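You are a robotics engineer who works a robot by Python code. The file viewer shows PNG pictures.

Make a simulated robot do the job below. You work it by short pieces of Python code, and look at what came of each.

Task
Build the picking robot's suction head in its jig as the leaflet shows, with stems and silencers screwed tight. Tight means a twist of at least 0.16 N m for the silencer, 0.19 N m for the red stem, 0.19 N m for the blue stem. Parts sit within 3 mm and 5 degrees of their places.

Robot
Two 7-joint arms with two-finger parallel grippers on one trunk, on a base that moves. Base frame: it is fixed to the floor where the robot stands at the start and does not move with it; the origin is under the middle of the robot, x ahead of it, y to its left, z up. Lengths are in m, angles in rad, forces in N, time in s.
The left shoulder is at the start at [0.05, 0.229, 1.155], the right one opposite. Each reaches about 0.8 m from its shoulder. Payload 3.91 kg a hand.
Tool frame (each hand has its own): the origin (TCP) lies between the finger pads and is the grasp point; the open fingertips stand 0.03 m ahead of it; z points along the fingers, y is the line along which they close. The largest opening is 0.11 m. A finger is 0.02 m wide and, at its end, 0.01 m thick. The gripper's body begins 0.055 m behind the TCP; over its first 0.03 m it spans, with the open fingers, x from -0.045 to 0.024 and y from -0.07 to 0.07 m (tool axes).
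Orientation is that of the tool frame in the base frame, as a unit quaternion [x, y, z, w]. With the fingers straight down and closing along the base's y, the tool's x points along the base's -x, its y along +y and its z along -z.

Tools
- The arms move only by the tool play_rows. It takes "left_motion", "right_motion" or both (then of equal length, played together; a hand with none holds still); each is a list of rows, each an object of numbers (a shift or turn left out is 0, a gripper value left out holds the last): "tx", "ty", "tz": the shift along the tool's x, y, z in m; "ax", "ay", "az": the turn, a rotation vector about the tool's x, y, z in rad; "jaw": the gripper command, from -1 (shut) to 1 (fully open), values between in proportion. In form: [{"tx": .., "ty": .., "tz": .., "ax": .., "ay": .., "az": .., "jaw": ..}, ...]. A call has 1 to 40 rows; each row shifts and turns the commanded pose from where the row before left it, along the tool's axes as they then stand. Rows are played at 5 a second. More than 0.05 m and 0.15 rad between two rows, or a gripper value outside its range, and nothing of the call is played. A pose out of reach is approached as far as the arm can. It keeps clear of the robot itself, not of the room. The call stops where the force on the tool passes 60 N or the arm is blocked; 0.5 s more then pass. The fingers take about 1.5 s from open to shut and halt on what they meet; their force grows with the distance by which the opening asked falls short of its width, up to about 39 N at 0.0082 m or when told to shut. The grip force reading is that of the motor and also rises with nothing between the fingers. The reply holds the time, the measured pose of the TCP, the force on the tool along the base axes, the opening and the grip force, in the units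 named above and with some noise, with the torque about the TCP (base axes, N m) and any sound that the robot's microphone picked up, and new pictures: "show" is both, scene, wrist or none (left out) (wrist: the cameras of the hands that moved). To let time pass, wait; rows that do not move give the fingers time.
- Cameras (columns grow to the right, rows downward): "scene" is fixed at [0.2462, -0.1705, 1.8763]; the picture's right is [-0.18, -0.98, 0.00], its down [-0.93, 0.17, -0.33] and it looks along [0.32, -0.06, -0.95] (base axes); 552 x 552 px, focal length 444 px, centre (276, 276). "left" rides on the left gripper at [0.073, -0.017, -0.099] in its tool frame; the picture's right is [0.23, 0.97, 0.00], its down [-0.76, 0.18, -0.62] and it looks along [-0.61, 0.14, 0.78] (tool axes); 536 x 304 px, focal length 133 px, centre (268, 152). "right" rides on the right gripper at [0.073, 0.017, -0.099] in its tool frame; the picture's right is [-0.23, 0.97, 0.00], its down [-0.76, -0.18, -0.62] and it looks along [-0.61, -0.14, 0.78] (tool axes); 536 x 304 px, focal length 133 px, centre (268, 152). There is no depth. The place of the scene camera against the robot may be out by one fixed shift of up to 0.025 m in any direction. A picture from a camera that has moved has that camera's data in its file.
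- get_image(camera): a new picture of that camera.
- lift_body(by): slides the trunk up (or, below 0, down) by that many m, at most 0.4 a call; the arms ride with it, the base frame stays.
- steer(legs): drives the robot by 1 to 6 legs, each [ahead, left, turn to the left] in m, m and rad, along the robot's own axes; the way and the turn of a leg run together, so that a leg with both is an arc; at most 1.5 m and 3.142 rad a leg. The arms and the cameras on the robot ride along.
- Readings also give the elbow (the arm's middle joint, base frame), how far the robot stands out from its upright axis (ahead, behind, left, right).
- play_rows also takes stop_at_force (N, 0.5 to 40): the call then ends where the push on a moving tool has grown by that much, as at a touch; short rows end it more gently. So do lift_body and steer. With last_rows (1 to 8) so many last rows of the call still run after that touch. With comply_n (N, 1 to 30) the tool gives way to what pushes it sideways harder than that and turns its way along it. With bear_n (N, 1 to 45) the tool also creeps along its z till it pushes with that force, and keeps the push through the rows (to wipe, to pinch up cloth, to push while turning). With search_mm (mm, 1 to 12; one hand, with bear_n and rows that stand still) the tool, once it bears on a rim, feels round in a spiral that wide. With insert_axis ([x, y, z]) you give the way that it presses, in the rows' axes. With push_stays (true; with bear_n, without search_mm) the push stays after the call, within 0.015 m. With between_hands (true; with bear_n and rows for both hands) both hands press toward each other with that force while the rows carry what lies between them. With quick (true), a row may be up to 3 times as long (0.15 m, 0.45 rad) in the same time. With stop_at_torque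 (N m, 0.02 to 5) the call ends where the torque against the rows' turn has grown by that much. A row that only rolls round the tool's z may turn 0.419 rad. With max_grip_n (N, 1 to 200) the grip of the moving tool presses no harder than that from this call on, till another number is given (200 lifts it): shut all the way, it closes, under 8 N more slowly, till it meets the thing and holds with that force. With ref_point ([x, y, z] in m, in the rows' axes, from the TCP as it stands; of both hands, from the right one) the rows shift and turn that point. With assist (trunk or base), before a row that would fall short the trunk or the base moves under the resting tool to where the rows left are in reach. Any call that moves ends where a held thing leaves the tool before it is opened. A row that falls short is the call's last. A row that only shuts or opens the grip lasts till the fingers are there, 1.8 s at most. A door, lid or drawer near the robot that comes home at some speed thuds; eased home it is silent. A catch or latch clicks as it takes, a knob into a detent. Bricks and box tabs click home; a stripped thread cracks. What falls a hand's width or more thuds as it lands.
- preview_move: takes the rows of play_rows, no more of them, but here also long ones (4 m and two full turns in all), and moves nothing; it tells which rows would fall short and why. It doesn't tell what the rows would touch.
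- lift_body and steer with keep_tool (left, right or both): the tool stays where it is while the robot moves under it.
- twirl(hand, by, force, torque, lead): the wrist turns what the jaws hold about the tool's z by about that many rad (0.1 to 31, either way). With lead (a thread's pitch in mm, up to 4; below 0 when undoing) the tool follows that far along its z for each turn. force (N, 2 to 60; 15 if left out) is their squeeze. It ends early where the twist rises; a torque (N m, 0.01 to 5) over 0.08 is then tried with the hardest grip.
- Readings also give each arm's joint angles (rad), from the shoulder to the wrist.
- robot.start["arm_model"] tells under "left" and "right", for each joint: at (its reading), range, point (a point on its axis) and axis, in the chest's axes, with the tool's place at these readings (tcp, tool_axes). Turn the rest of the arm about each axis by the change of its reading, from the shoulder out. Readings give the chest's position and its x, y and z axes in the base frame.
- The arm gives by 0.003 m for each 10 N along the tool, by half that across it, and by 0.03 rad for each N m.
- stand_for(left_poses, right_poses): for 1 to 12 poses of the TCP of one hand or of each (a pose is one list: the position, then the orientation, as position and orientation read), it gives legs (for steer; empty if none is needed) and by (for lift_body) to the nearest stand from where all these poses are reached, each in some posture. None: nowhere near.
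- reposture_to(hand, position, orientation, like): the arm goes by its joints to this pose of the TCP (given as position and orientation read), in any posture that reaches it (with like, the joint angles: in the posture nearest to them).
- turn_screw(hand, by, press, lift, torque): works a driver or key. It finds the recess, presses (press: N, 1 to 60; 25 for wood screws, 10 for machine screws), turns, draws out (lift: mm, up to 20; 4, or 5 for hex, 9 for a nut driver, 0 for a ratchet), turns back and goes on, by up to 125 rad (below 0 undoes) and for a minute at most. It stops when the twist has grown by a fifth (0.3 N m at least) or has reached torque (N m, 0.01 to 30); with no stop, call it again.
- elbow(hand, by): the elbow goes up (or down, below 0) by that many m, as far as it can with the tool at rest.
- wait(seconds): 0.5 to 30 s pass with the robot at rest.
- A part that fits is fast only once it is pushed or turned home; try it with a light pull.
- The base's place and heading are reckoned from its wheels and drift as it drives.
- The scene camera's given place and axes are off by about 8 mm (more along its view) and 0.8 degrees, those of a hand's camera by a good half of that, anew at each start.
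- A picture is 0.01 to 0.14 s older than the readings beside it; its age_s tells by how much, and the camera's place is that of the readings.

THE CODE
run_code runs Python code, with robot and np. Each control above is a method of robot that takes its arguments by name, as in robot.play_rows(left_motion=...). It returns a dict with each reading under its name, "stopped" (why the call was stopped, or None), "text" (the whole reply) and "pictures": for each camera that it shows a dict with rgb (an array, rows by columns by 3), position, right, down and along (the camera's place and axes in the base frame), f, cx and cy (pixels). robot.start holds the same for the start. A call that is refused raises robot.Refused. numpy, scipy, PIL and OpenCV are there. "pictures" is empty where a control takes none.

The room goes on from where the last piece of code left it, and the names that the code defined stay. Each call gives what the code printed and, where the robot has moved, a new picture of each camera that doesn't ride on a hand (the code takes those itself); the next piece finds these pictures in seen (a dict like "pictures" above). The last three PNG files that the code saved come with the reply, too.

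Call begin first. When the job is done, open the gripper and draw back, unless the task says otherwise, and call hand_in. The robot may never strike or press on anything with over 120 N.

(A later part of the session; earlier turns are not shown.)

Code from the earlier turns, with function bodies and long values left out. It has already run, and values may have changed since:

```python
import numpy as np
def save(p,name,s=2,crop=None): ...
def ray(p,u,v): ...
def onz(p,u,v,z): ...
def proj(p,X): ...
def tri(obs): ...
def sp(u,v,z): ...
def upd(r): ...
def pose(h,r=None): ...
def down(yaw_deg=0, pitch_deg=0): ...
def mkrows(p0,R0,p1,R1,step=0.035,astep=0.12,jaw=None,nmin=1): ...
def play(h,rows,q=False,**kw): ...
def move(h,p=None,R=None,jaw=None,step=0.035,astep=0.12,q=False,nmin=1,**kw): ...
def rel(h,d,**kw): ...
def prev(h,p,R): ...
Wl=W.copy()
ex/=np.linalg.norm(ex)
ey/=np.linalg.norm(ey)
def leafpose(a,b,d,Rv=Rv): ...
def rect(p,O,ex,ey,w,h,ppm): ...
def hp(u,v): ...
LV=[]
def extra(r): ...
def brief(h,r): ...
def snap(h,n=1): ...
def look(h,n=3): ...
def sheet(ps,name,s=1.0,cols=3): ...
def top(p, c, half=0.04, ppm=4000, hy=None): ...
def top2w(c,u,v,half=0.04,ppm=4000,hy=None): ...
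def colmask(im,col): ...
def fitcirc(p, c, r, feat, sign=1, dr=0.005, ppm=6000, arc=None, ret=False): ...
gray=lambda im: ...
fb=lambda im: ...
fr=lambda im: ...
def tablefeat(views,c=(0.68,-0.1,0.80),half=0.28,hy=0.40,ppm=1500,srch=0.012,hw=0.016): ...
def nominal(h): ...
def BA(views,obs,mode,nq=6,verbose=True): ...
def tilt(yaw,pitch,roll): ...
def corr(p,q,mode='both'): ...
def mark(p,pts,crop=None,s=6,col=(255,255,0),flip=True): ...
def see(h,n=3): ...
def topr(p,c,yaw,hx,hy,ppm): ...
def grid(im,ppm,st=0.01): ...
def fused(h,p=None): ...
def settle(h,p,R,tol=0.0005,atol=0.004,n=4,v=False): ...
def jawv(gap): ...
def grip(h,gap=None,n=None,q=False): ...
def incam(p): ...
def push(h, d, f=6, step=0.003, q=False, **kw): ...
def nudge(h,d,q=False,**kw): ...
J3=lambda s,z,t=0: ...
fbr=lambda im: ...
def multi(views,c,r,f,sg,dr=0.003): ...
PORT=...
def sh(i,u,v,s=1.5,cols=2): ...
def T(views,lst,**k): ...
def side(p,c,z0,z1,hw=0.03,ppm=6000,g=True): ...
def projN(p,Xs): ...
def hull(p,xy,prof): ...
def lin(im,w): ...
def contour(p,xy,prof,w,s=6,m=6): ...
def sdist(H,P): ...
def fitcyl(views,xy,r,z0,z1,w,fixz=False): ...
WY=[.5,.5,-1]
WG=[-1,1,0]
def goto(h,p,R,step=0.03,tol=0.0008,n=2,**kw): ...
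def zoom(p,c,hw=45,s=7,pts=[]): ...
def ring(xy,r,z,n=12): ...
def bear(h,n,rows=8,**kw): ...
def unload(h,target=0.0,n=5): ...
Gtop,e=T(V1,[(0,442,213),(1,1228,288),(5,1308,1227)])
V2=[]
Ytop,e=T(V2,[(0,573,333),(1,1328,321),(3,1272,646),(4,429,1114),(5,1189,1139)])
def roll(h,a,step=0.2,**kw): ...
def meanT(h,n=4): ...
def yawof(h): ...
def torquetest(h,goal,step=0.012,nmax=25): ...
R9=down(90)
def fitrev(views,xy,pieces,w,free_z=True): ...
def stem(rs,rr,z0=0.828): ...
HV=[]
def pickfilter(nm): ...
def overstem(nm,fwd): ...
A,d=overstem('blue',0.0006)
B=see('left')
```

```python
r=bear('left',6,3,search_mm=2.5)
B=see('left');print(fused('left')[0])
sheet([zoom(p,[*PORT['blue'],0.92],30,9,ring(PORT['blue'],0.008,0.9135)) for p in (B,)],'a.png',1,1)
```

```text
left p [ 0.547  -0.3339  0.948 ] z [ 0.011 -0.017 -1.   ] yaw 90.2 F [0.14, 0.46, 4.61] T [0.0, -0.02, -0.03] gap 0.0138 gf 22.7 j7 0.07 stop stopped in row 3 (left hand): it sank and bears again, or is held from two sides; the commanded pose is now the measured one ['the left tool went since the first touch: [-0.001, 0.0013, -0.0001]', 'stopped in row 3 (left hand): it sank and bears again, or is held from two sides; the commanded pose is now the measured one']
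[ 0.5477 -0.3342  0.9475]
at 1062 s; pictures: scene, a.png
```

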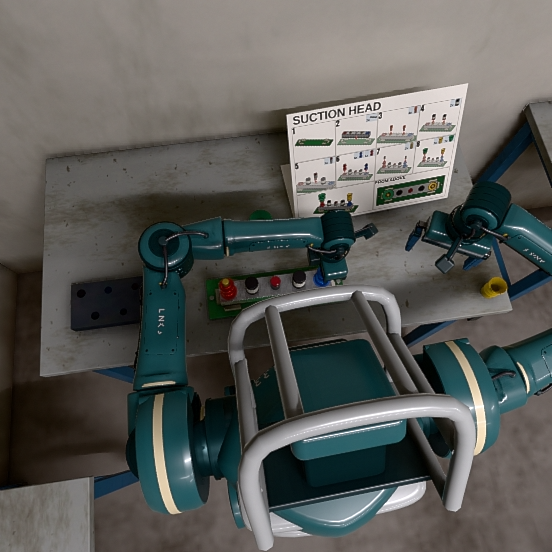

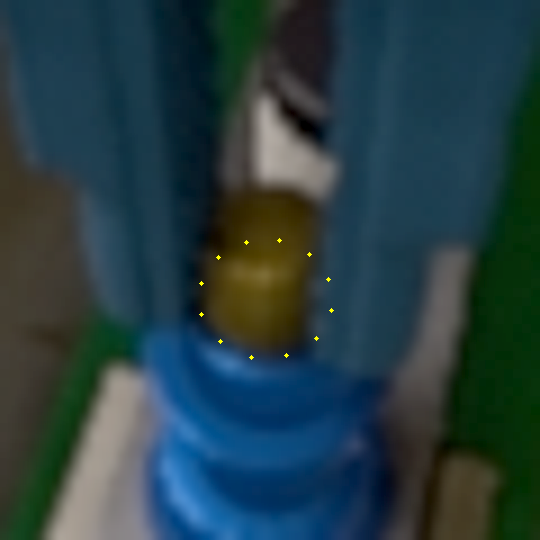

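```python
r=grip('left',0.032)
r=rel('left',[0,0,0.06],step=0.015)
r=move('left',[0.53,-0.22,1.0],down(0,35),jaw=1)
A=see('left')
sheet([side(A,PORT[n],0.83,0.95,0.03,5000) for n in ('red','blue')]+[(255*(rect(LV[1],Wl[0]+ex*0.325+ey*0.142,ex,ey,0.12,0.06,10000)/255.)**0.7).astype(np.uint8)[:,300*k:300*k+300] for k in range(3)],'a.png',1,5)
r=move('left',[0.62,-0.20,1.01],down(0,10))
GV=[]
for x,y,z,yw,pt in [(0.70,-0.19,0.97,0,15),(0.75,-0.20,0.94,0,0),(0.725,-0.17,0.94,-30,10),(0.72,-0.14,0.93,-35,30)]:
    r=move('left',[x,y,z],down(yw,pt)); GV.append(see('left'))
sheet(GV,'b.png',1.5,2)
sheet([side(p,Gtop,0.78,0.88,0.04,4500) for p in (A,GV[0],GV[3],HV[2])],'c.png',1,4)
```

```text
left p [ 0.547  -0.3339  0.948 ] z [ 0.011 -0.017 -1.   ] yaw 90.2 F [0.12, -0.36, 0.04] T [-0.01, -0.01, 0.03] gap 0.0314 gf 0.0 j7 0.068 stop None []
left p [ 0.5471 -0.334   1.0088] z [ 0.011 -0.017 -1.   ] yaw 90.2 F [-0.1, -0.1, -0.2] T [-0.02, -0.03, 0.0] gap 0.0314 gf 0.1 j7 0.061 stop None []
left p [ 0.5303 -0.2193  0.9995] z [ 0.569 -0.005 -0.822] yaw -0.2 F [0.3, 0.1, 0.3] T [-0.01, -0.03, 0.02] gap 0.1101 gf 0.0 j7 -1.002 stop None []
left p [ 0.6209 -0.2016  1.0093] z [ 0.171 -0.002 -0.985] yaw 0.0 F [0.3, -0.7, -0.7] T [0.01, 0.0, 0.01] gap 0.1101 gf 0.1 j7 -1.689 stop None []
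left p [ 0.6999 -0.1874  0.9714] z [ 0.256  0.009 -0.967] yaw -0.3 F [0.0, -0.7, 0.1] T [0.0, 0.02, 0.03] gap 0.1101 gf 0.1 j7 -1.862 stop None []
left p [ 0.7475 -0.201   0.9411] z [-0.    -0.006 -1.   ] yaw -0.1 F [0.4, 0.7, 0.1] T [-0.01, 0.02, -0.01] gap 0.1101 gf 0.1 j7 -2.244 stop None []
left p [ 0.7273 -0.1693  0.94  ] z [ 0.154 -0.087 -0.984] yaw -29.9 F [0.7, 0.4, 0.4] T [0.04, -0.02, -0.01] gap 0.1101 gf 0.1 j7 -2.588 stop None []
left p [ 0.7208 -0.1401  0.928 ] z [ 0.413 -0.284 -0.866] yaw -35.5 F [0.2, 0.2, -0.3] T [-0.01, 0.01, -0.01] gap 0.1101 gf 0.0 j7 -2.484 stop None []
at 1076 s; pictures: scene, a.png, b.png, c.png
```

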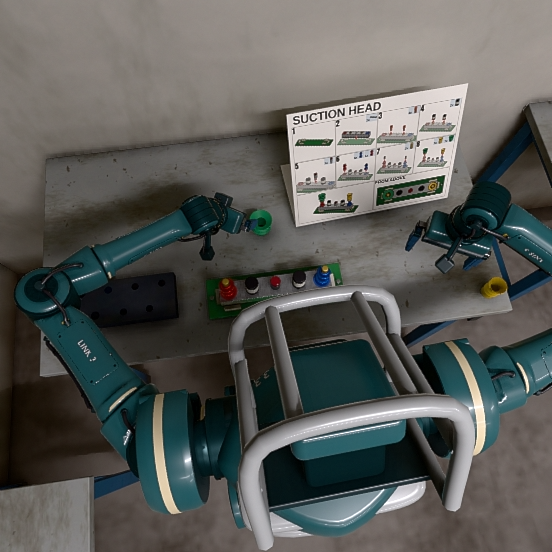

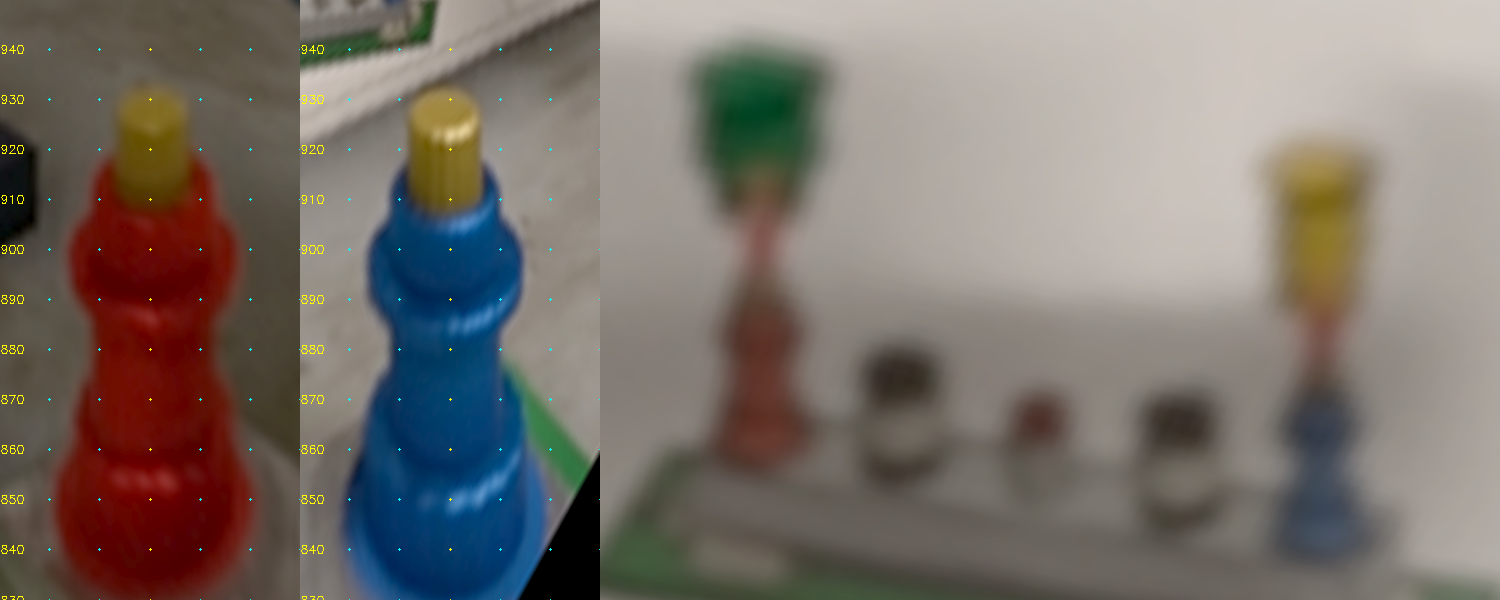

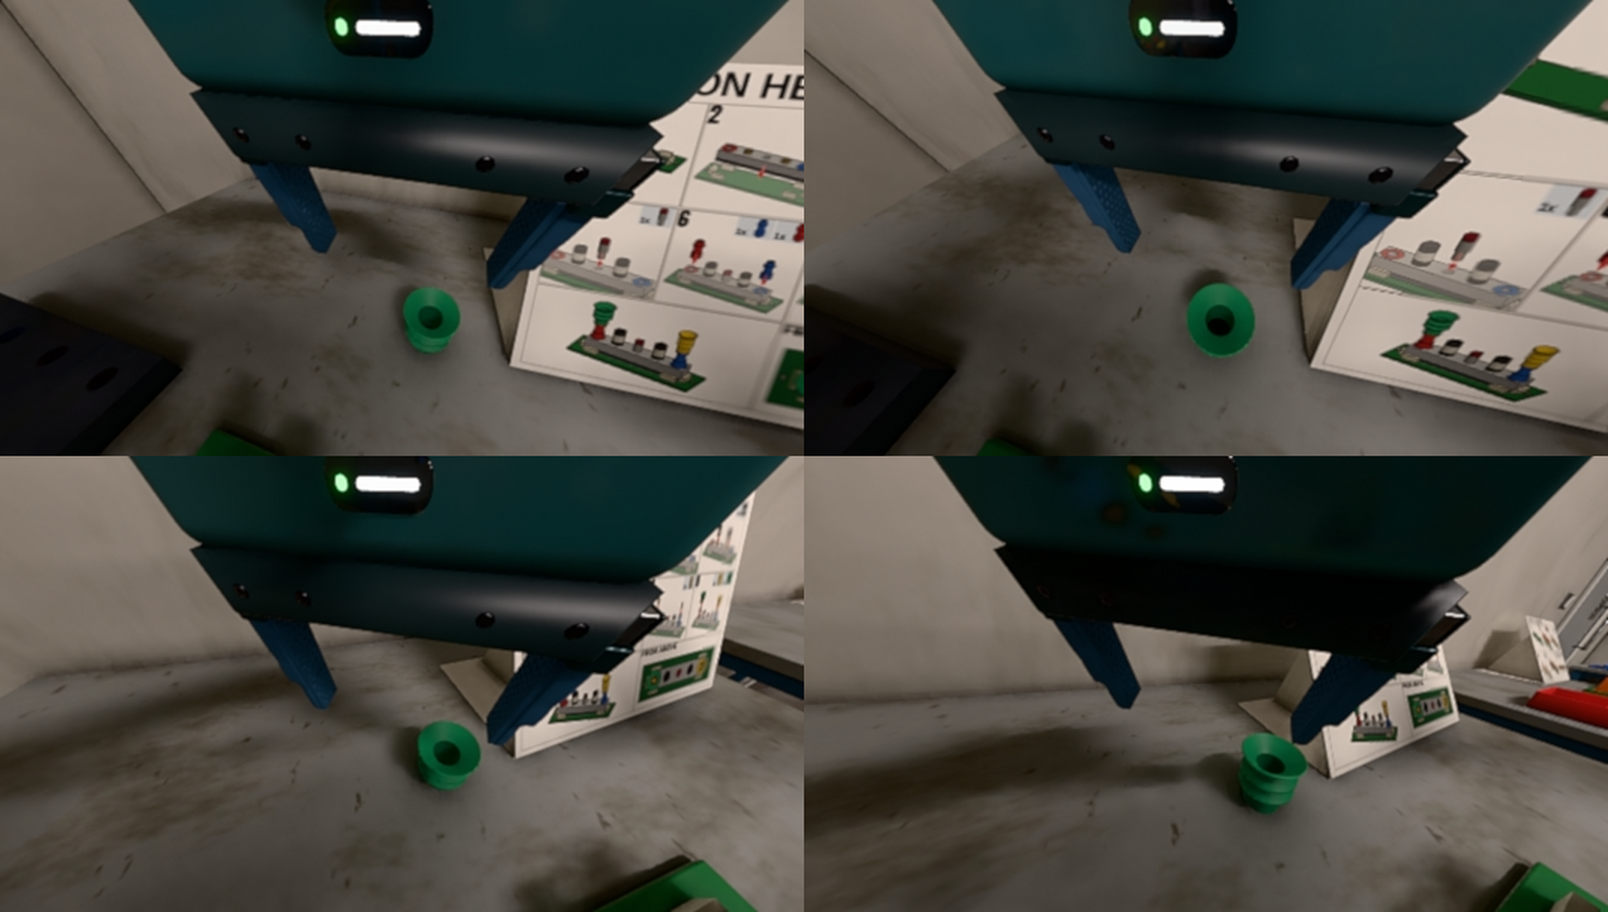

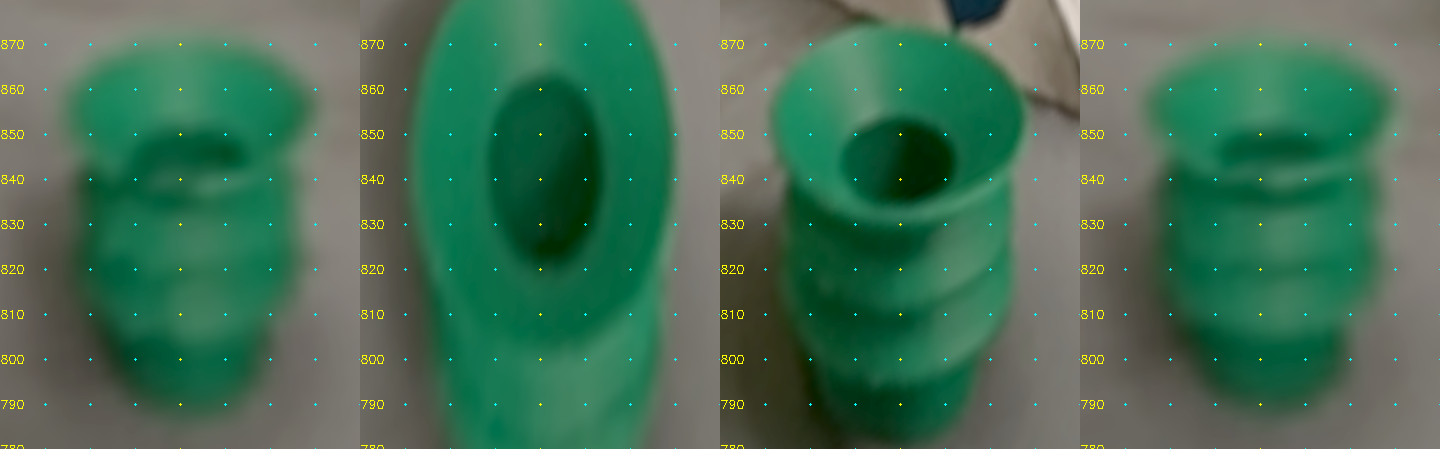

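```python
fg=lambda im:lin(im,WG)/30.
cup=[[(0.0275,0.856),(0.020,0.845)],[(0.024,0.837),(0.024,0.822)],[(0.0165,0.80),(0.0165,0.82)]]
g_,e=fitrev(GV,[0.7245,-0.2175],cup,WG);print(g_,e)
for p in GV[1:3]: print(fitcirc(p,[g_[0],g_[1],0.856],0.028,fg,1,0.003,arc=(-100,70)), fitcirc(p,[g_[0],g_[1],0.845],0.0125,gray,-1,0.003))
GC=g_[:2]; R4=down(45)
r=move('left',[0.72,-0.19,0.95],down(10))
r=move('left',[*GC,0.94],R4,jaw=jawv(0.08))
goto('left',[*GC,0.895],R4,step=0.01,n=1)
A=see('left');print(fitrev([A],GC,cup,WG,False))
goto('left',[*GC,0.848],R4,step=0.008,stop_at_force=3,tol=0.0006,n=3)
B=see('left');print(fused('left')[0])
sheet([zoom(p,[*GC,0.84],55,6,ring(GC,0.0275,0.856,24)+ring(GC,0.0165,0.80)) for p in (A,B)],'a.png',1,2)
```

```text
[ 0.7259 -0.2161  0.0013 -0.0007] 0.33
(array([ 0.726, -0.216,  0.856]), np.float64(0.028633466166794692), np.float64(0.22683250406992914)) (array([ 0.726 , -0.2163,  0.845 ]), np.float64(0.012541137460514409), np.float64(0.12477909549055284))
(array([ 0.725 , -0.2143,  0.856 ]), np.float64(0.028465195930130777), np.float64(0.4151650909531967)) (array([ 0.7254, -0.2146,  0.845 ]), np.float64(0.012322869822154832), np.float64(0.23847485127014711))
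left p [ 0.7189 -0.191   0.951 ] z [-0.005 -0.007 -1.   ] yaw 10.0 F [0.6, -0.7, 0.1] T [0.0, 0.0, 0.0] gap 0.1101 gf 0.1 j7 -1.965 stop None []
left p [ 0.7249 -0.2158  0.9408] z [-0.003  0.003 -1.   ] yaw 45.2 F [-0.3, 0.0, 0.0] T [0.01, -0.05, 0.02] gap 0.0798 gf 0.0 j7 -1.361 stop None []
left settled err mm [-0.5 -0.6 -0. ] mrad [ 2.4 -1.2  1.3] it 1
(array([ 0.7265, -0.2169,  0.0012,  0.    ]), 0.16)
left settled err mm [0.2 0.4 0.6] mrad [1.8 0.1 1.4] it 1
[ 0.7258 -0.2164  0.8476]
at 1086 s; pictures: scene, a.png
```

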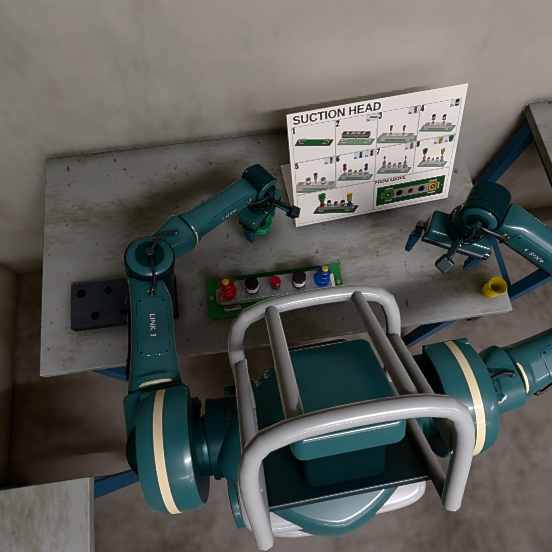

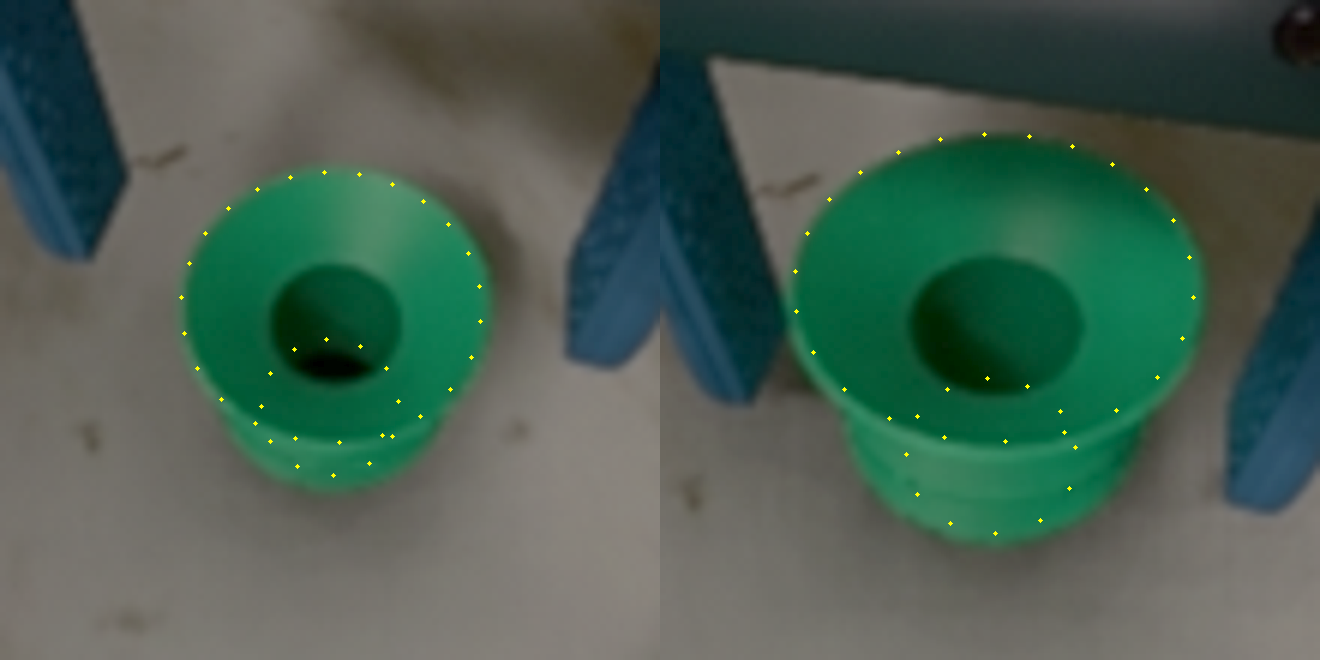

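```python
r=grip('left',None,25)
t,Rm=fused('left');print(t)
B=see('left')
r=push('left',[0,0,0.02],10,step=0.005)
r=rel('left',[0,0.0,0.14],step=0.025)
C=see('left')
zc=0.856-t[2]
cupi=[[(r_,z-t[2]) for r_,z in pc] for pc in cup]
sheet([zoom(incam(p),[0,0,-0.01],55,6,ring([0,0],0.028,zc,24)+ring([0,0],0.025,0.822-t[2])) for p in (B,C)],'a.png',1,2)
for p in (B,C): print(fitcirc(incam(p),[0,0,0.845-t[2]],0.0125,gray,-1,0.003))
```

```text
left p [ 0.7267 -0.2162  0.8488] z [-0.003  0.001 -1.   ] yaw 45.2 F [-0.01, -0.11, 0.02] T [0.03, -0.01, 0.0] gap 0.0554 gf 22.8 j7 -1.391 stop None []
[ 0.7266 -0.2156  0.849 ]
left p [ 0.7261 -0.2156  0.8686] z [-0.003  0.001 -1.   ] yaw 45.2 F [-0.9, 0.2, 0.1] T [0.01, 0.01, 0.02] gap 0.0554 gf 22.9 j7 -1.381 stop None []
left p [ 0.7247 -0.2149  1.0096] z [-0.003  0.001 -1.   ] yaw 45.2 F [0.6, 1.1, 0.0] T [-0.01, -0.01, 0.0] gap 0.0554 gf 23.4 j7 -1.368 stop None []
(array([-0.0011, -0.0001, -0.004 ]), np.float64(0.012828194112383479), np.float64(0.08178776217039868))
(array([-0.001 , -0.0001, -0.004 ]), np.float64(0.012751398694637862), np.float64(0.0870069071573409))
at 1091 s; pictures: scene, a.png
```

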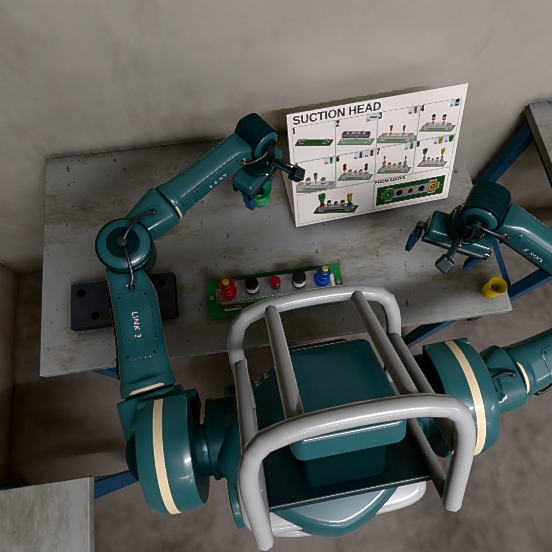

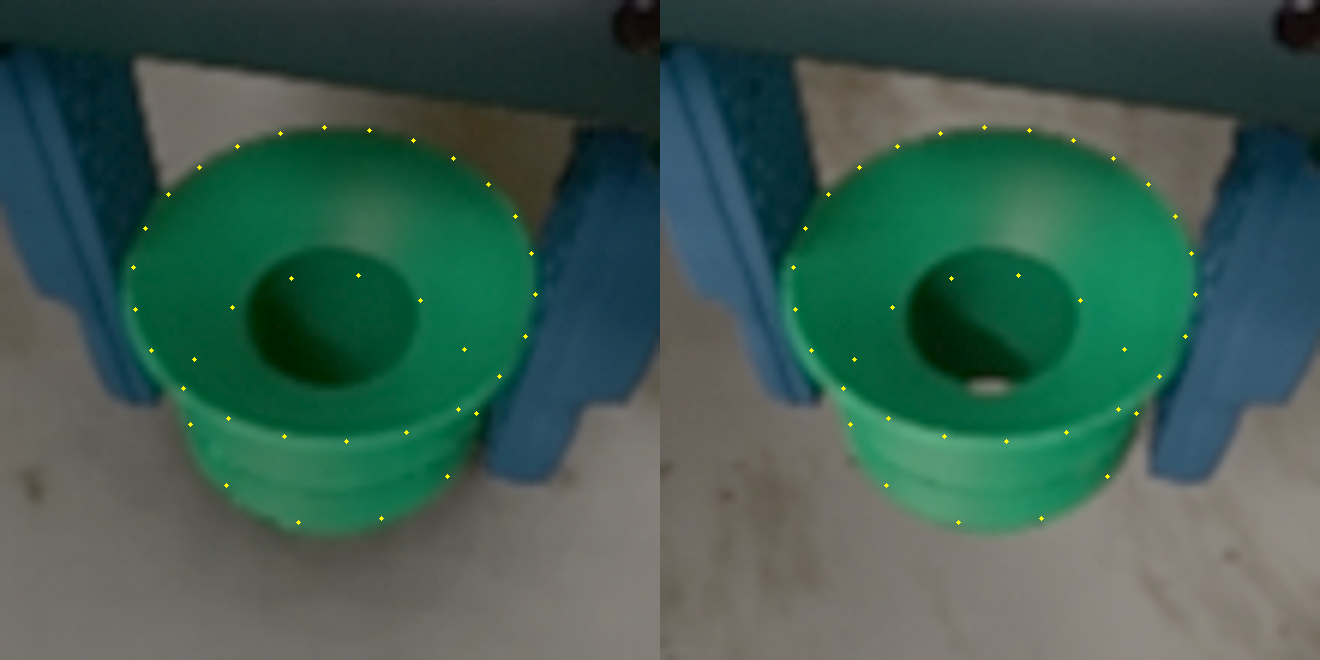

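```python
r=move('left',[0.62,-0.13,1.02],down(70))
tg=PORT['red']+R9.apply([-0.0007,0,0])[:2]
r=move('left',[*tg,1.015],R9)
goto('left',[*tg,0.986],R9,step=0.01,tol=0.0005,n=3,stop_at_force=3)
t,Rm=fused('left');tip=t+Rm.apply([0.0007,0,0.049]);print('tip err',(tip[:2]-PORT['red'])*1000)
A=see('left')
r=push('left',[*((PORT['red']-tip[:2])*0.5),-0.044],4,step=0.002)
B=see('left');print(fused('left')[0])
sheet([zoom(p,[*PORT['red'],0.94],55,6,ring(PORT['red'],0.016,0.8495)) for p in (A,B)],'a.png',1,2)
```

```text
left p [ 0.6199 -0.1289  1.018 ] z [ 0.009 -0.003 -1.   ] yaw 69.8 F [-0.1, 0.3, -0.5] T [-0.01, 0.02, -0.04] gap 0.0554 gf 22.6 j7 -0.674 stop None []
left p [ 0.5562 -0.1085  1.0158] z [-0.001 -0.001 -1.   ] yaw 90.0 F [0.1, 0.0, -0.5] T [-0.01, 0.01, 0.02] gap 0.0554 gf 22.9 j7 -0.183 stop None []
left settled err mm [-0.2  0.  -0.7] mrad [-2.3 -4.   2. ] it 3
tip err [ 0.3344 -0.2089]
left p [ 0.5551 -0.1094  0.9489] z [-0.003 -0.003 -1.   ] yaw 90.0 F [1.0, 0.7, 1.2] T [-0.05, 0.14, 0.01] gap 0.0554 gf 22.3 j7 -0.155 stop stopped in row 22 (left hand): the force on the tool changed by as much as was asked; the commanded pose now lies on the row's line, as far along as the tool got ['heard: snap', "stopped in row 22 (left hand): the force on the tool changed by as much as was asked; the commanded pose now lies on the row's line, as far along as the tool got"]
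[ 0.5564 -0.1092  0.9487]
at 1103 s; pictures: scene, a.png
```

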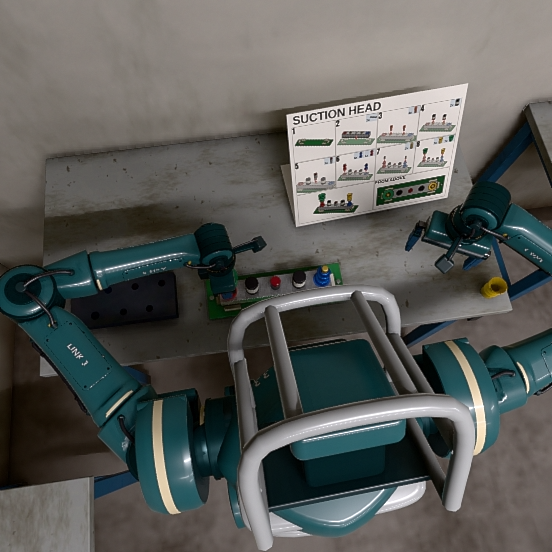

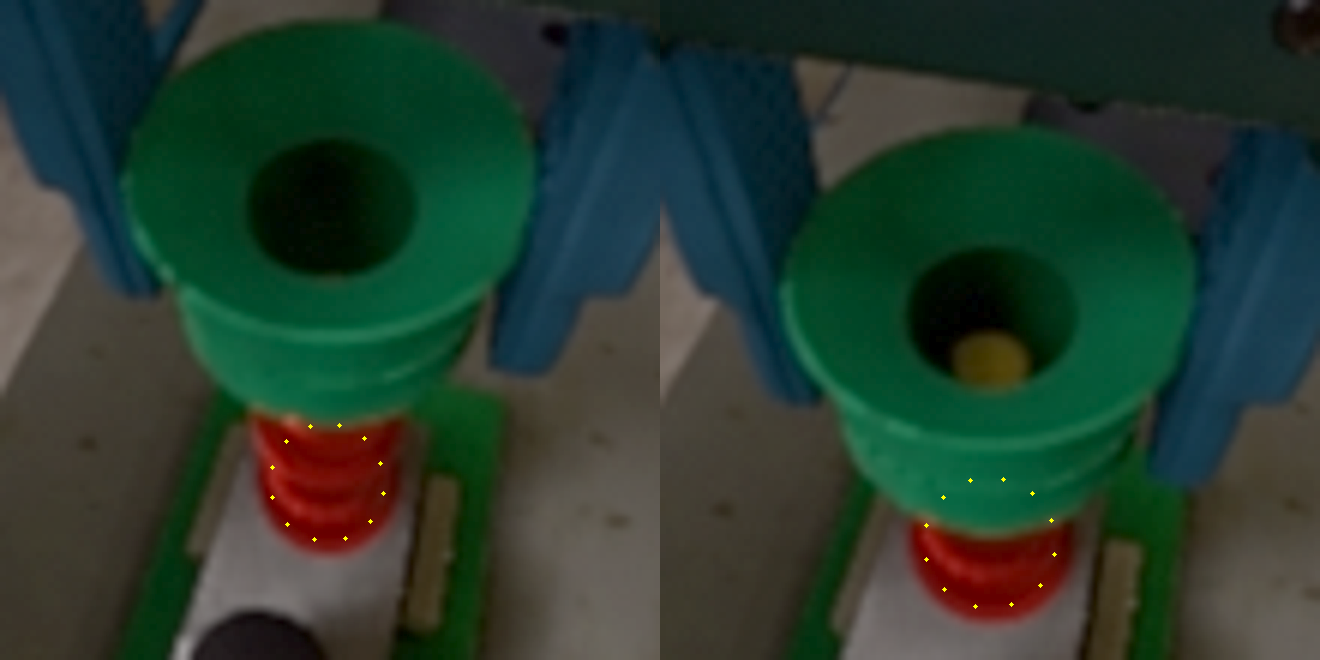

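```python
r=bear('left',10,10)
unload('left',-3); unload('left',0)
r=grip('left',0.08)
r=rel('left',[0,0,0.09],step=0.015)
r=move('left',[0.62,0.10,1.06],down(30),jaw=1)
YV=[]
for x,y,z,yw,pt in [(0.47,-0.70,0.97,-20,0),(0.47,-0.72,0.94,-80,0),(0.46,-0.70,0.93,-100,20),(0.45,-0.745,0.94,-150,0)]:
    r=move('right',[x,y,z],down(yw,pt)); YV.append(see('right'))
cupy=[[(0.021,0.856),(0.016,0.846)],[(0.018,0.84),(0.018,0.815)],[(0.015,0.801),(0.015,0.82)]]
y_,e=fitrev(YV+[V2[0],V2[1]],Ytop[:2],cupy,WY);print(y_,e)
sheet([zoom(p,[*y_[:2],0.835],30,7,ring(y_,0.021,0.857,24)+ring(y_,0.015,0.801)) for p in YV],'a.png',1,4)
```

```text
left p [ 0.5551 -0.1096  0.9489] z [-0.001 -0.004 -1.   ] yaw 90.0 F [0.68, 4.5, 9.09] T [-0.05, 0.22, -0.03] gap 0.0554 gf 22.5 j7 -0.155 stop None []
left p [ 0.5551 -0.1096  0.949 ] z [-0.003 -0.003 -1.   ] yaw 90.0 F [1.45, 2.27, -3.73] T [-0.08, 0.15, 0.0] gap 0.0554 gf 22.9 j7 -0.152 stop None []
left p [ 0.5551 -0.1096  0.9489] z [-0.003 -0.003 -1.   ] yaw 90.0 F [1.06, 3.34, 1.17] T [-0.1, 0.15, -0.01] gap 0.0554 gf 22.9 j7 -0.154 stop None []
left p [ 0.5568 -0.111   0.9482] z [ 0.003  0.003 -1.   ] yaw 90.1 F [0.75, 0.98, 0.26] T [0.01, 0.0, 0.0] gap 0.0796 gf 0.1 j7 -0.141 stop None []
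left p [ 0.5556 -0.1098  1.0414] z [ 0.003  0.003 -1.   ] yaw 90.1 F [-1.0, -0.1, -0.7] T [0.04, 0.02, -0.01] gap 0.0796 gf 0.0 j7 -0.185 stop None []
left p [0.6201 0.0998 1.0557] z [-0.004 -0.007 -1.   ] yaw 30.0 F [0.3, 0.6, 0.0] T [0.0, -0.01, 0.02] gap 0.11 gf 0.0 j7 -1.916 stop None []
right p [ 0.4696 -0.6995  0.9723] z [-0.004  0.003 -1.   ] yaw -20.0 F [0.3, -0.3, 0.1] T [0.01, 0.0, -0.01] gap 0.1102 gf 0.1 j7 -2.534 stop None []
right p [ 0.4701 -0.7201  0.9374] z [ 0.004  0.002 -1.   ] yaw -79.8 F [0.3, -0.2, -0.2] T [-0.01, 0.0, 0.04] gap 0.1102 gf 0.0 j7 -1.562 stop None []
right p [ 0.461  -0.7007  0.9303] z [-0.058 -0.339 -0.939] yaw -100.0 F [-0.1, 0.4, -0.4] T [0.03, 0.01, 0.0] gap 0.1102 gf 0.1 j7 -0.867 stop None []
right p [ 0.4505 -0.7446  0.9401] z [ 0.001 -0.004 -1.   ] yaw -150.1 F [-0.5, -0.3, 0.6] T [-0.03, -0.02, 0.01] gap 0.1102 gf 0.1 j7 -0.428 stop None []
[ 0.4558 -0.7488  0.0011  0.0018] 0.37
at 1129 s; pictures: scene, a.png
```

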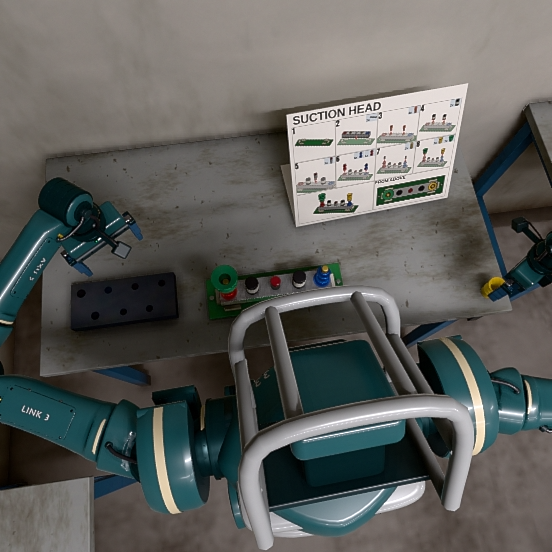

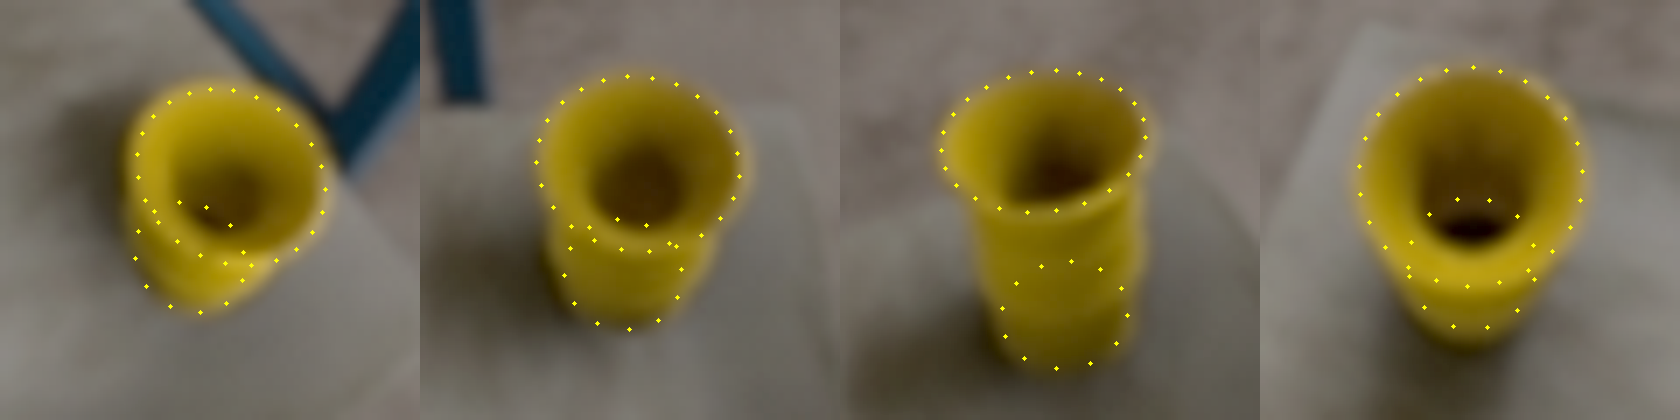

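```python
YC=y_[:2]; Ry=down(-90)
r=move('right',[*YC,0.94],Ry,jaw=jawv(0.07))
goto('right',[*YC,0.90],Ry,step=0.01,n=1)
A=see('right');print(fitrev([A],YC,[[(r_,z+0.0015) for r_,z in pc] for pc in cupy],WY,False))
goto('right',[*YC,0.850],Ry,step=0.008,stop_at_force=3,tol=0.0006,n=3)
B=see('right');print(fused('right')[0])
sheet([zoom(p,[*YC,0.84],50,6,ring(YC,0.0215,0.8575,24)+ring(YC,0.015,0.801)) for p in (A,B)],'a.png',1,2)
```

```text
right p [ 0.4543 -0.7481  0.941 ] z [-0.     0.003 -1.   ] yaw -89.7 F [0.2, 0.0, -0.3] T [-0.01, -0.01, 0.0] gap 0.0704 gf 0.1 j7 -1.497 stop None []
right settled err mm [0.3 0.5 0.1] mrad [-1.6 -2.2  4. ] it 1
(array([ 0.456 , -0.7483,  0.0008, -0.    ]), 0.23)
right settled err mm [-0.2  0.1  0.5] mrad [-1.2 -2.3  0.9] it 1
[ 0.456  -0.7488  0.8496]
at 1137 s; pictures: scene, a.png
```

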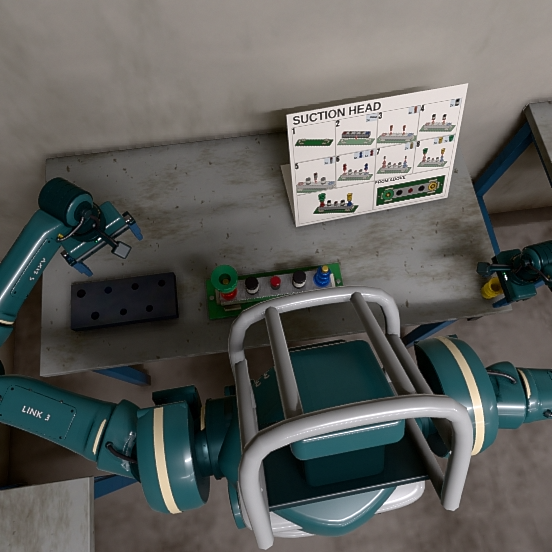

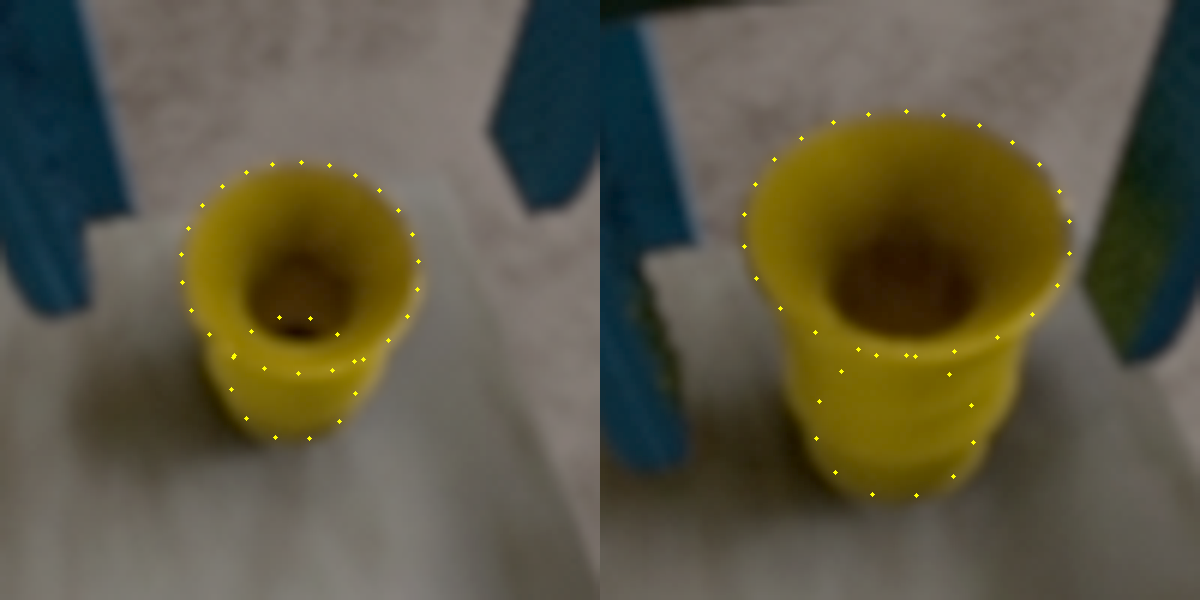

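```python
r=grip('right',None,25)
t,Rm=fused('right');print(t); tY=t
B=see('right')
r=push('right',[0,0,0.02],10,step=0.005)
r=rel('right',[0.01,0.01,0.14],step=0.025)
C=see('right')
for p in (B,C): print(fitcirc(incam(p),[0,0,0.8575-t[2]],0.0215,lambda im:lin(im,WY)/30.,1,0.003,arc=(-70,70)))
FV=[]
for x,y,z,yw in [(0.548,-0.385,1.02,-90),(0.595,-0.335,1.02,0)]:
    r=move('right',[x,y,z],down(yw)); FV.append(see('right'))
for p in FV: print(fitcyl([p],PORT['blue'],0.0072,0.915,0.929,WY,True))
print(fitcyl(FV,PORT['blue'],0.0072,0.915,0.929,WY),PORT['blue'])
sheet([zoom(incam(p),[0,0,-0.01],42,5,ring([0,0],0.0215,0.8575-t[2],24)+ring([0,0],0.015,0.801-t[2])) for p in (B,C)]+[zoom(p,[*PORT['blue'],0.92],21,10,ring(PORT['blue'],0.007,0.9288)) for p in FV],'a.png',1,4)
```

```text
right p [ 0.4557 -0.7484  0.8498] z [-0.001  0.001 -1.   ] yaw -90.0 F [-0.14, -0.18, -0.08] T [-0.01, -0.03, 0.01] gap 0.0422 gf 23.1 j7 -1.466 stop None []
[ 0.456  -0.7488  0.8497]
right p [ 0.4544 -0.7481  0.8684] z [-0.001  0.001 -1.   ] yaw -90.0 F [0.7, 0.7, -0.1] T [0.05, 0.0, 0.01] gap 0.0422 gf 22.7 j7 -1.475 stop None []
right p [ 0.4647 -0.7371  1.0099] z [-0.001  0.004 -1.   ] yaw -90.0 F [0.5, -0.3, -0.9] T [0.02, 0.02, -0.01] gap 0.0422 gf 23.0 j7 -1.449 stop None []
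(array([-0.0001,  0.0004,  0.0078]), np.float64(0.020730796595137154), np.float64(0.2337009628209627))
(array([-0.0007,  0.0001,  0.0078]), np.float64(0.02123476500711601), np.float64(0.18132291503620102))
right p [ 0.5491 -0.3882  1.0184] z [ 0.  0. -1.] yaw -90.0 F [-0.6, 0.2, -0.7] T [0.0, 0.01, -0.02] gap 0.0422 gf 22.6 j7 -0.248 stop None []
right p [ 0.5939 -0.3324  1.0215] z [ 0.004  0.002 -1.   ] yaw 0.1 F [0.0, -0.8, 0.4] T [-0.01, 0.03, -0.03] gap 0.0422 gf 22.9 j7 -1.831 stop None []
(array([ 0.5482, -0.3359,  0.0066,  0.915 ,  0.929 ]), 0.15)
(array([ 0.5482, -0.3346,  0.0067,  0.915 ,  0.929 ]), 0.21)
(array([ 0.5483, -0.3354,  0.0068,  0.9151,  0.9275]), 0.29) [ 0.5474 -0.3354]
at 1149 s; pictures: scene, a.png
```

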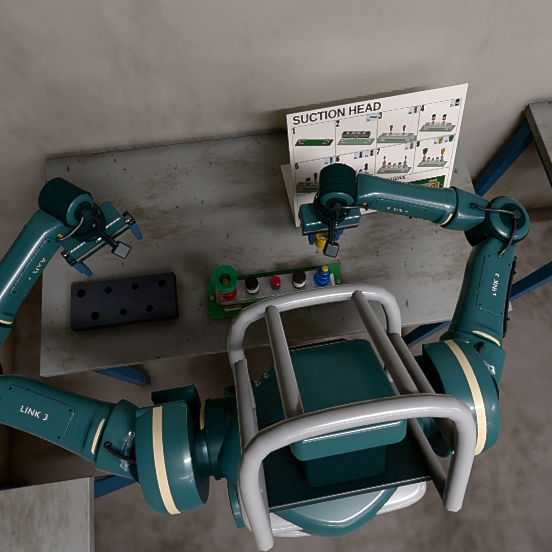

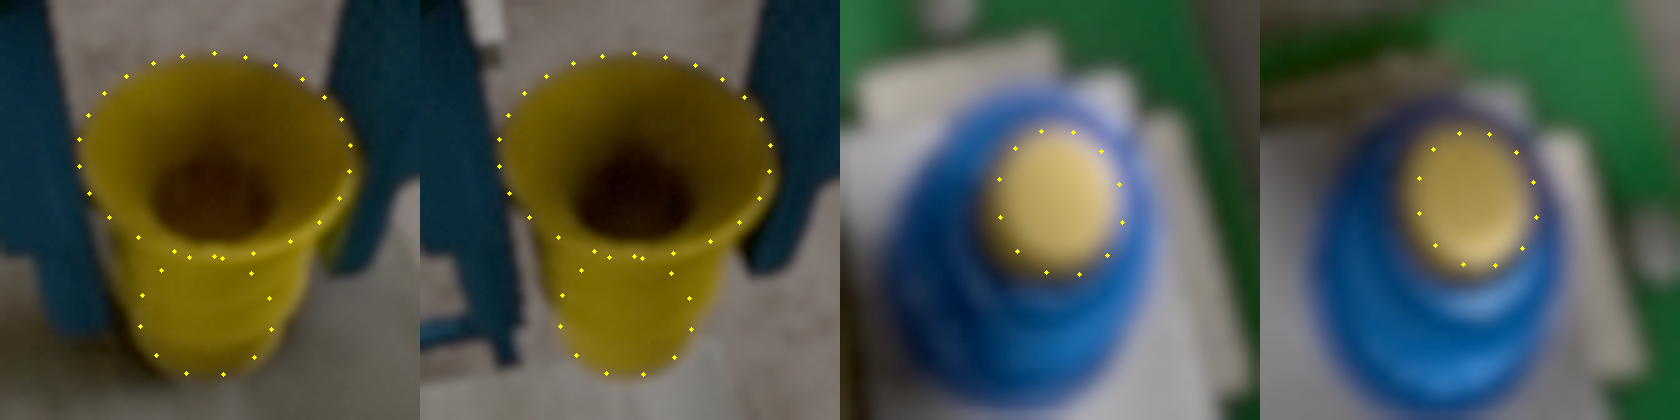

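```python
PBr=np.array([0.5482,-0.3353]); Ry=down(-90); oh=np.array([0.0003,-0.0003,0.0485])
tg=PBr-Ry.apply(oh)[:2]
r=move('right',[*tg,1.015],Ry)
goto('right',[*tg,0.987],Ry,step=0.01,tol=0.0005,n=3,stop_at_force=3)
t,Rm=fused('right');tip=t+Rm.apply(oh);print('tip err',(tip[:2]-PBr)*1000)
A=see('right')
r=push('right',[*((PBr-tip[:2])*0.5),-0.044],4,step=0.002)
B=see('right');print(fused('right')[0])
sheet([zoom(p,[*PBr,0.94],50,6,ring(PBr,0.016,0.8505)) for p in (A,B)],'a.png',1,2)
```

```text
right p [ 0.5499 -0.3353  1.0139] z [ 0.003 -0.008 -1.   ] yaw -90.3 F [0.0, -1.0, -0.9] T [0.0, -0.02, 0.0] gap 0.0422 gf 22.7 j7 -0.122 stop None []
right settled err mm [-0.5 -0.3 -0.5] mrad [-0.3 -3.4  2.6] it 2
tip err [0.4403 0.4209]
right p [ 0.5476 -0.3368  0.9503] z [-0.     0.003 -1.   ] yaw -89.8 F [-1.9, 2.1, -1.7] T [-0.02, -0.06, 0.03] gap 0.0422 gf 23.1 j7 -0.148 stop stopped in row 21 (right hand): the force on the tool changed by as much as was asked; the commanded pose now lies on the row's line, as far along as the tool got ['heard: snap', "stopped in row 21 (right hand): the force on the tool changed by as much as was asked; the commanded pose now lies on the row's line, as far along as the tool got"]
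[ 0.5488 -0.3365  0.9506]
at 1161 s; pictures: scene, a.png
```

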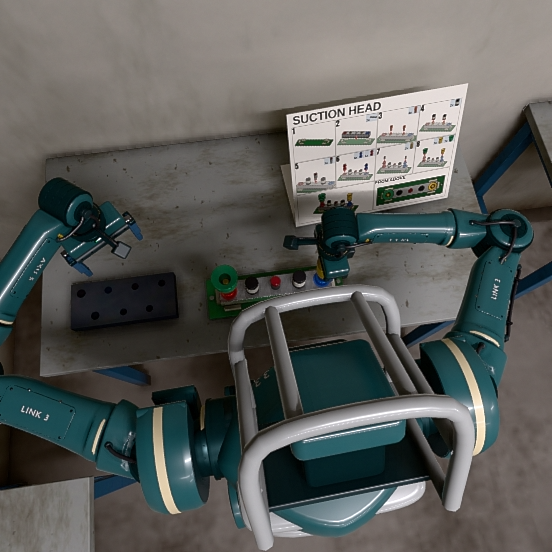

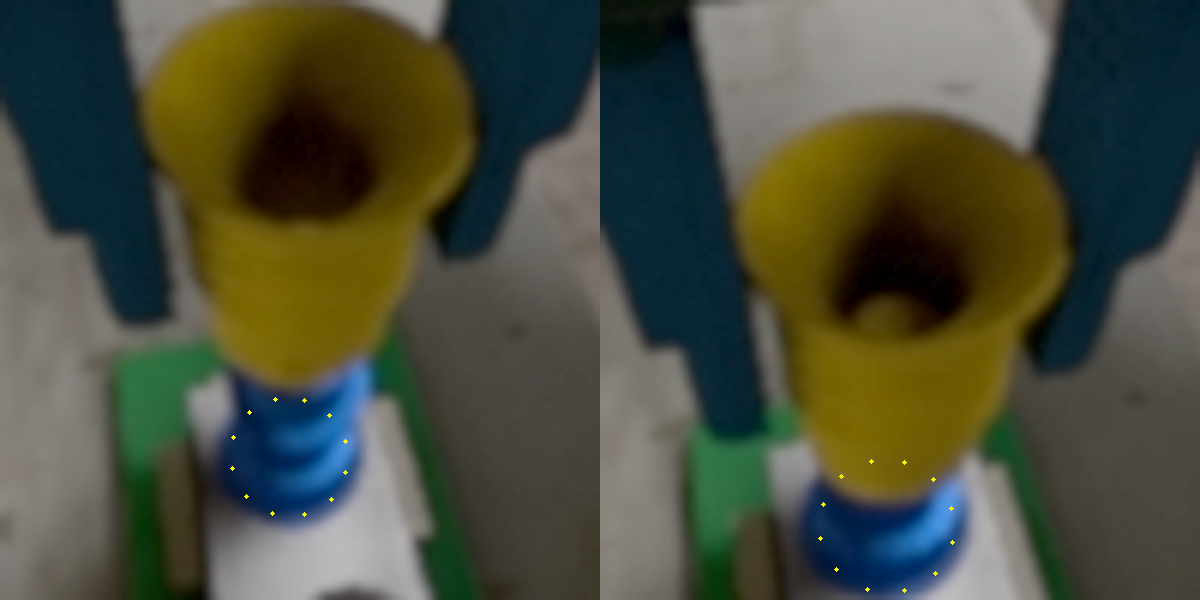

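```python
r=bear('right',10,10)
unload('right',-3); unload('right',0)
r=grip('right',0.07)
r=rel('right',[0,0,0.09],step=0.015)
r=move('right',[0.50,-0.58,1.08],down(-30),jaw=1)
r=move('left',[0.58,-0.10,1.07],down(0,15))
r=move('left',[0.60,-0.22,1.06],down(0,0)); F0=see('left')
prev('left',[0.53,-0.22,1.03],down(0,35))
r=move('left',[0.53,-0.22,1.03],down(0,35)); F1=see('left')
r=move('left',[0.58,-0.04,1.05],down(-20,20))
r=move('left',[0.64,0.03,0.99],down(-50,40)); F2=see('left')
sheet([F0,F1,F2],'a.png',1.5,2)
sheet([side(p,PORT[n],0.83,0.98,0.035,4000) for p in (F1,F2) for n in ('red','blue')]+[(255*(rect(LV[2],Wl[0]+ex*a0+ey*0.222,ex,ey,0.028,0.06,10000)/255.)**0.7).astype(np.uint8) for a0 in (0.045,0.127)],'b.png',1,6)
```

```text
right p [ 0.5479 -0.3367  0.9502] z [ 0.003  0.006 -1.   ] yaw -89.7 F [-4.27, -0.69, 9.61] T [0.03, -0.02, 0.05] gap 0.0422 gf 22.6 j7 -0.154 stop None []
right p [ 0.5481 -0.337   0.9502] z [ 0.001  0.004 -1.   ] yaw -89.7 F [-1.57, 2.73, -2.12] T [-0.02, -0.12, 0.06] gap 0.0422 gf 23.2 j7 -0.152 stop None []
right p [ 0.5481 -0.3369  0.9502] z [ 0.001  0.001 -1.   ] yaw -89.7 F [-2.64, 0.66, 0.69] T [-0.02, -0.04, 0.05] gap 0.0422 gf 23.5 j7 -0.152 stop None []
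right p [ 0.5491 -0.3362  0.9497] z [ 0.     0.003 -1.   ] yaw -90.2 F [-0.73, 0.0, 0.16] T [-0.02, 0.03, 0.01] gap 0.0701 gf 0.1 j7 -0.147 stop None []
right p [ 0.5492 -0.3381  1.0377] z [ 0.     0.003 -1.   ] yaw -90.2 F [0.4, -1.1, -0.4] T [0.0, -0.01, 0.02] gap 0.0701 gf 0.1 j7 -0.129 stop None []
right p [ 0.5006 -0.5762  1.0816] z [-0.003 -0.005 -1.   ] yaw -29.9 F [-0.9, 0.7, 0.1] T [-0.02, 0.0, -0.01] gap 0.11 gf 0.1 j7 -1.854 stop None []
left p [ 0.5812 -0.1014  1.0676] z [ 0.256 -0.    -0.967] yaw -0.1 F [0.3, 0.3, -0.4] T [0.0, -0.01, -0.05] gap 0.11 gf 0.1 j7 -1.716 stop None []
left p [ 0.5968 -0.2192  1.0644] z [ 0.     0.004 -1.   ] yaw -0.1 F [-0.4, 0.8, -0.1] T [-0.04, 0.01, 0.03] gap 0.11 gf 0.0 j7 -1.74 stop None []
every row is in reach
left p [ 0.5327 -0.2193  1.0287] z [ 0.578 -0.007 -0.816] yaw 0.3 F [-0.1, 0.5, -0.4] T [0.02, -0.02, 0.04] gap 0.11 gf 0.0 j7 -1.049 stop None []
left p [ 0.5778 -0.0402  1.0501] z [ 0.324 -0.115 -0.939] yaw -19.9 F [-0.6, 0.2, -0.3] T [0.02, 0.03, 0.01] gap 0.11 gf 0.2 j7 -2.211 stop None []
left p [0.6254 0.014  1.0042] z [ 0.415 -0.403 -0.815] yaw -42.2 F [0.6, -0.3, 0.4] T [-0.02, -0.02, 0.0] gap 0.11 gf 0.1 j7 -3.012 stop None ['left hand out of reach, approached as far as the arm can: row 5 (row 5: joint 7 at its end (1 is at the shoulder); short by 0.007 m and 0.035 rad)']
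at 1185 s; pictures: scene, a.png, b.png
```

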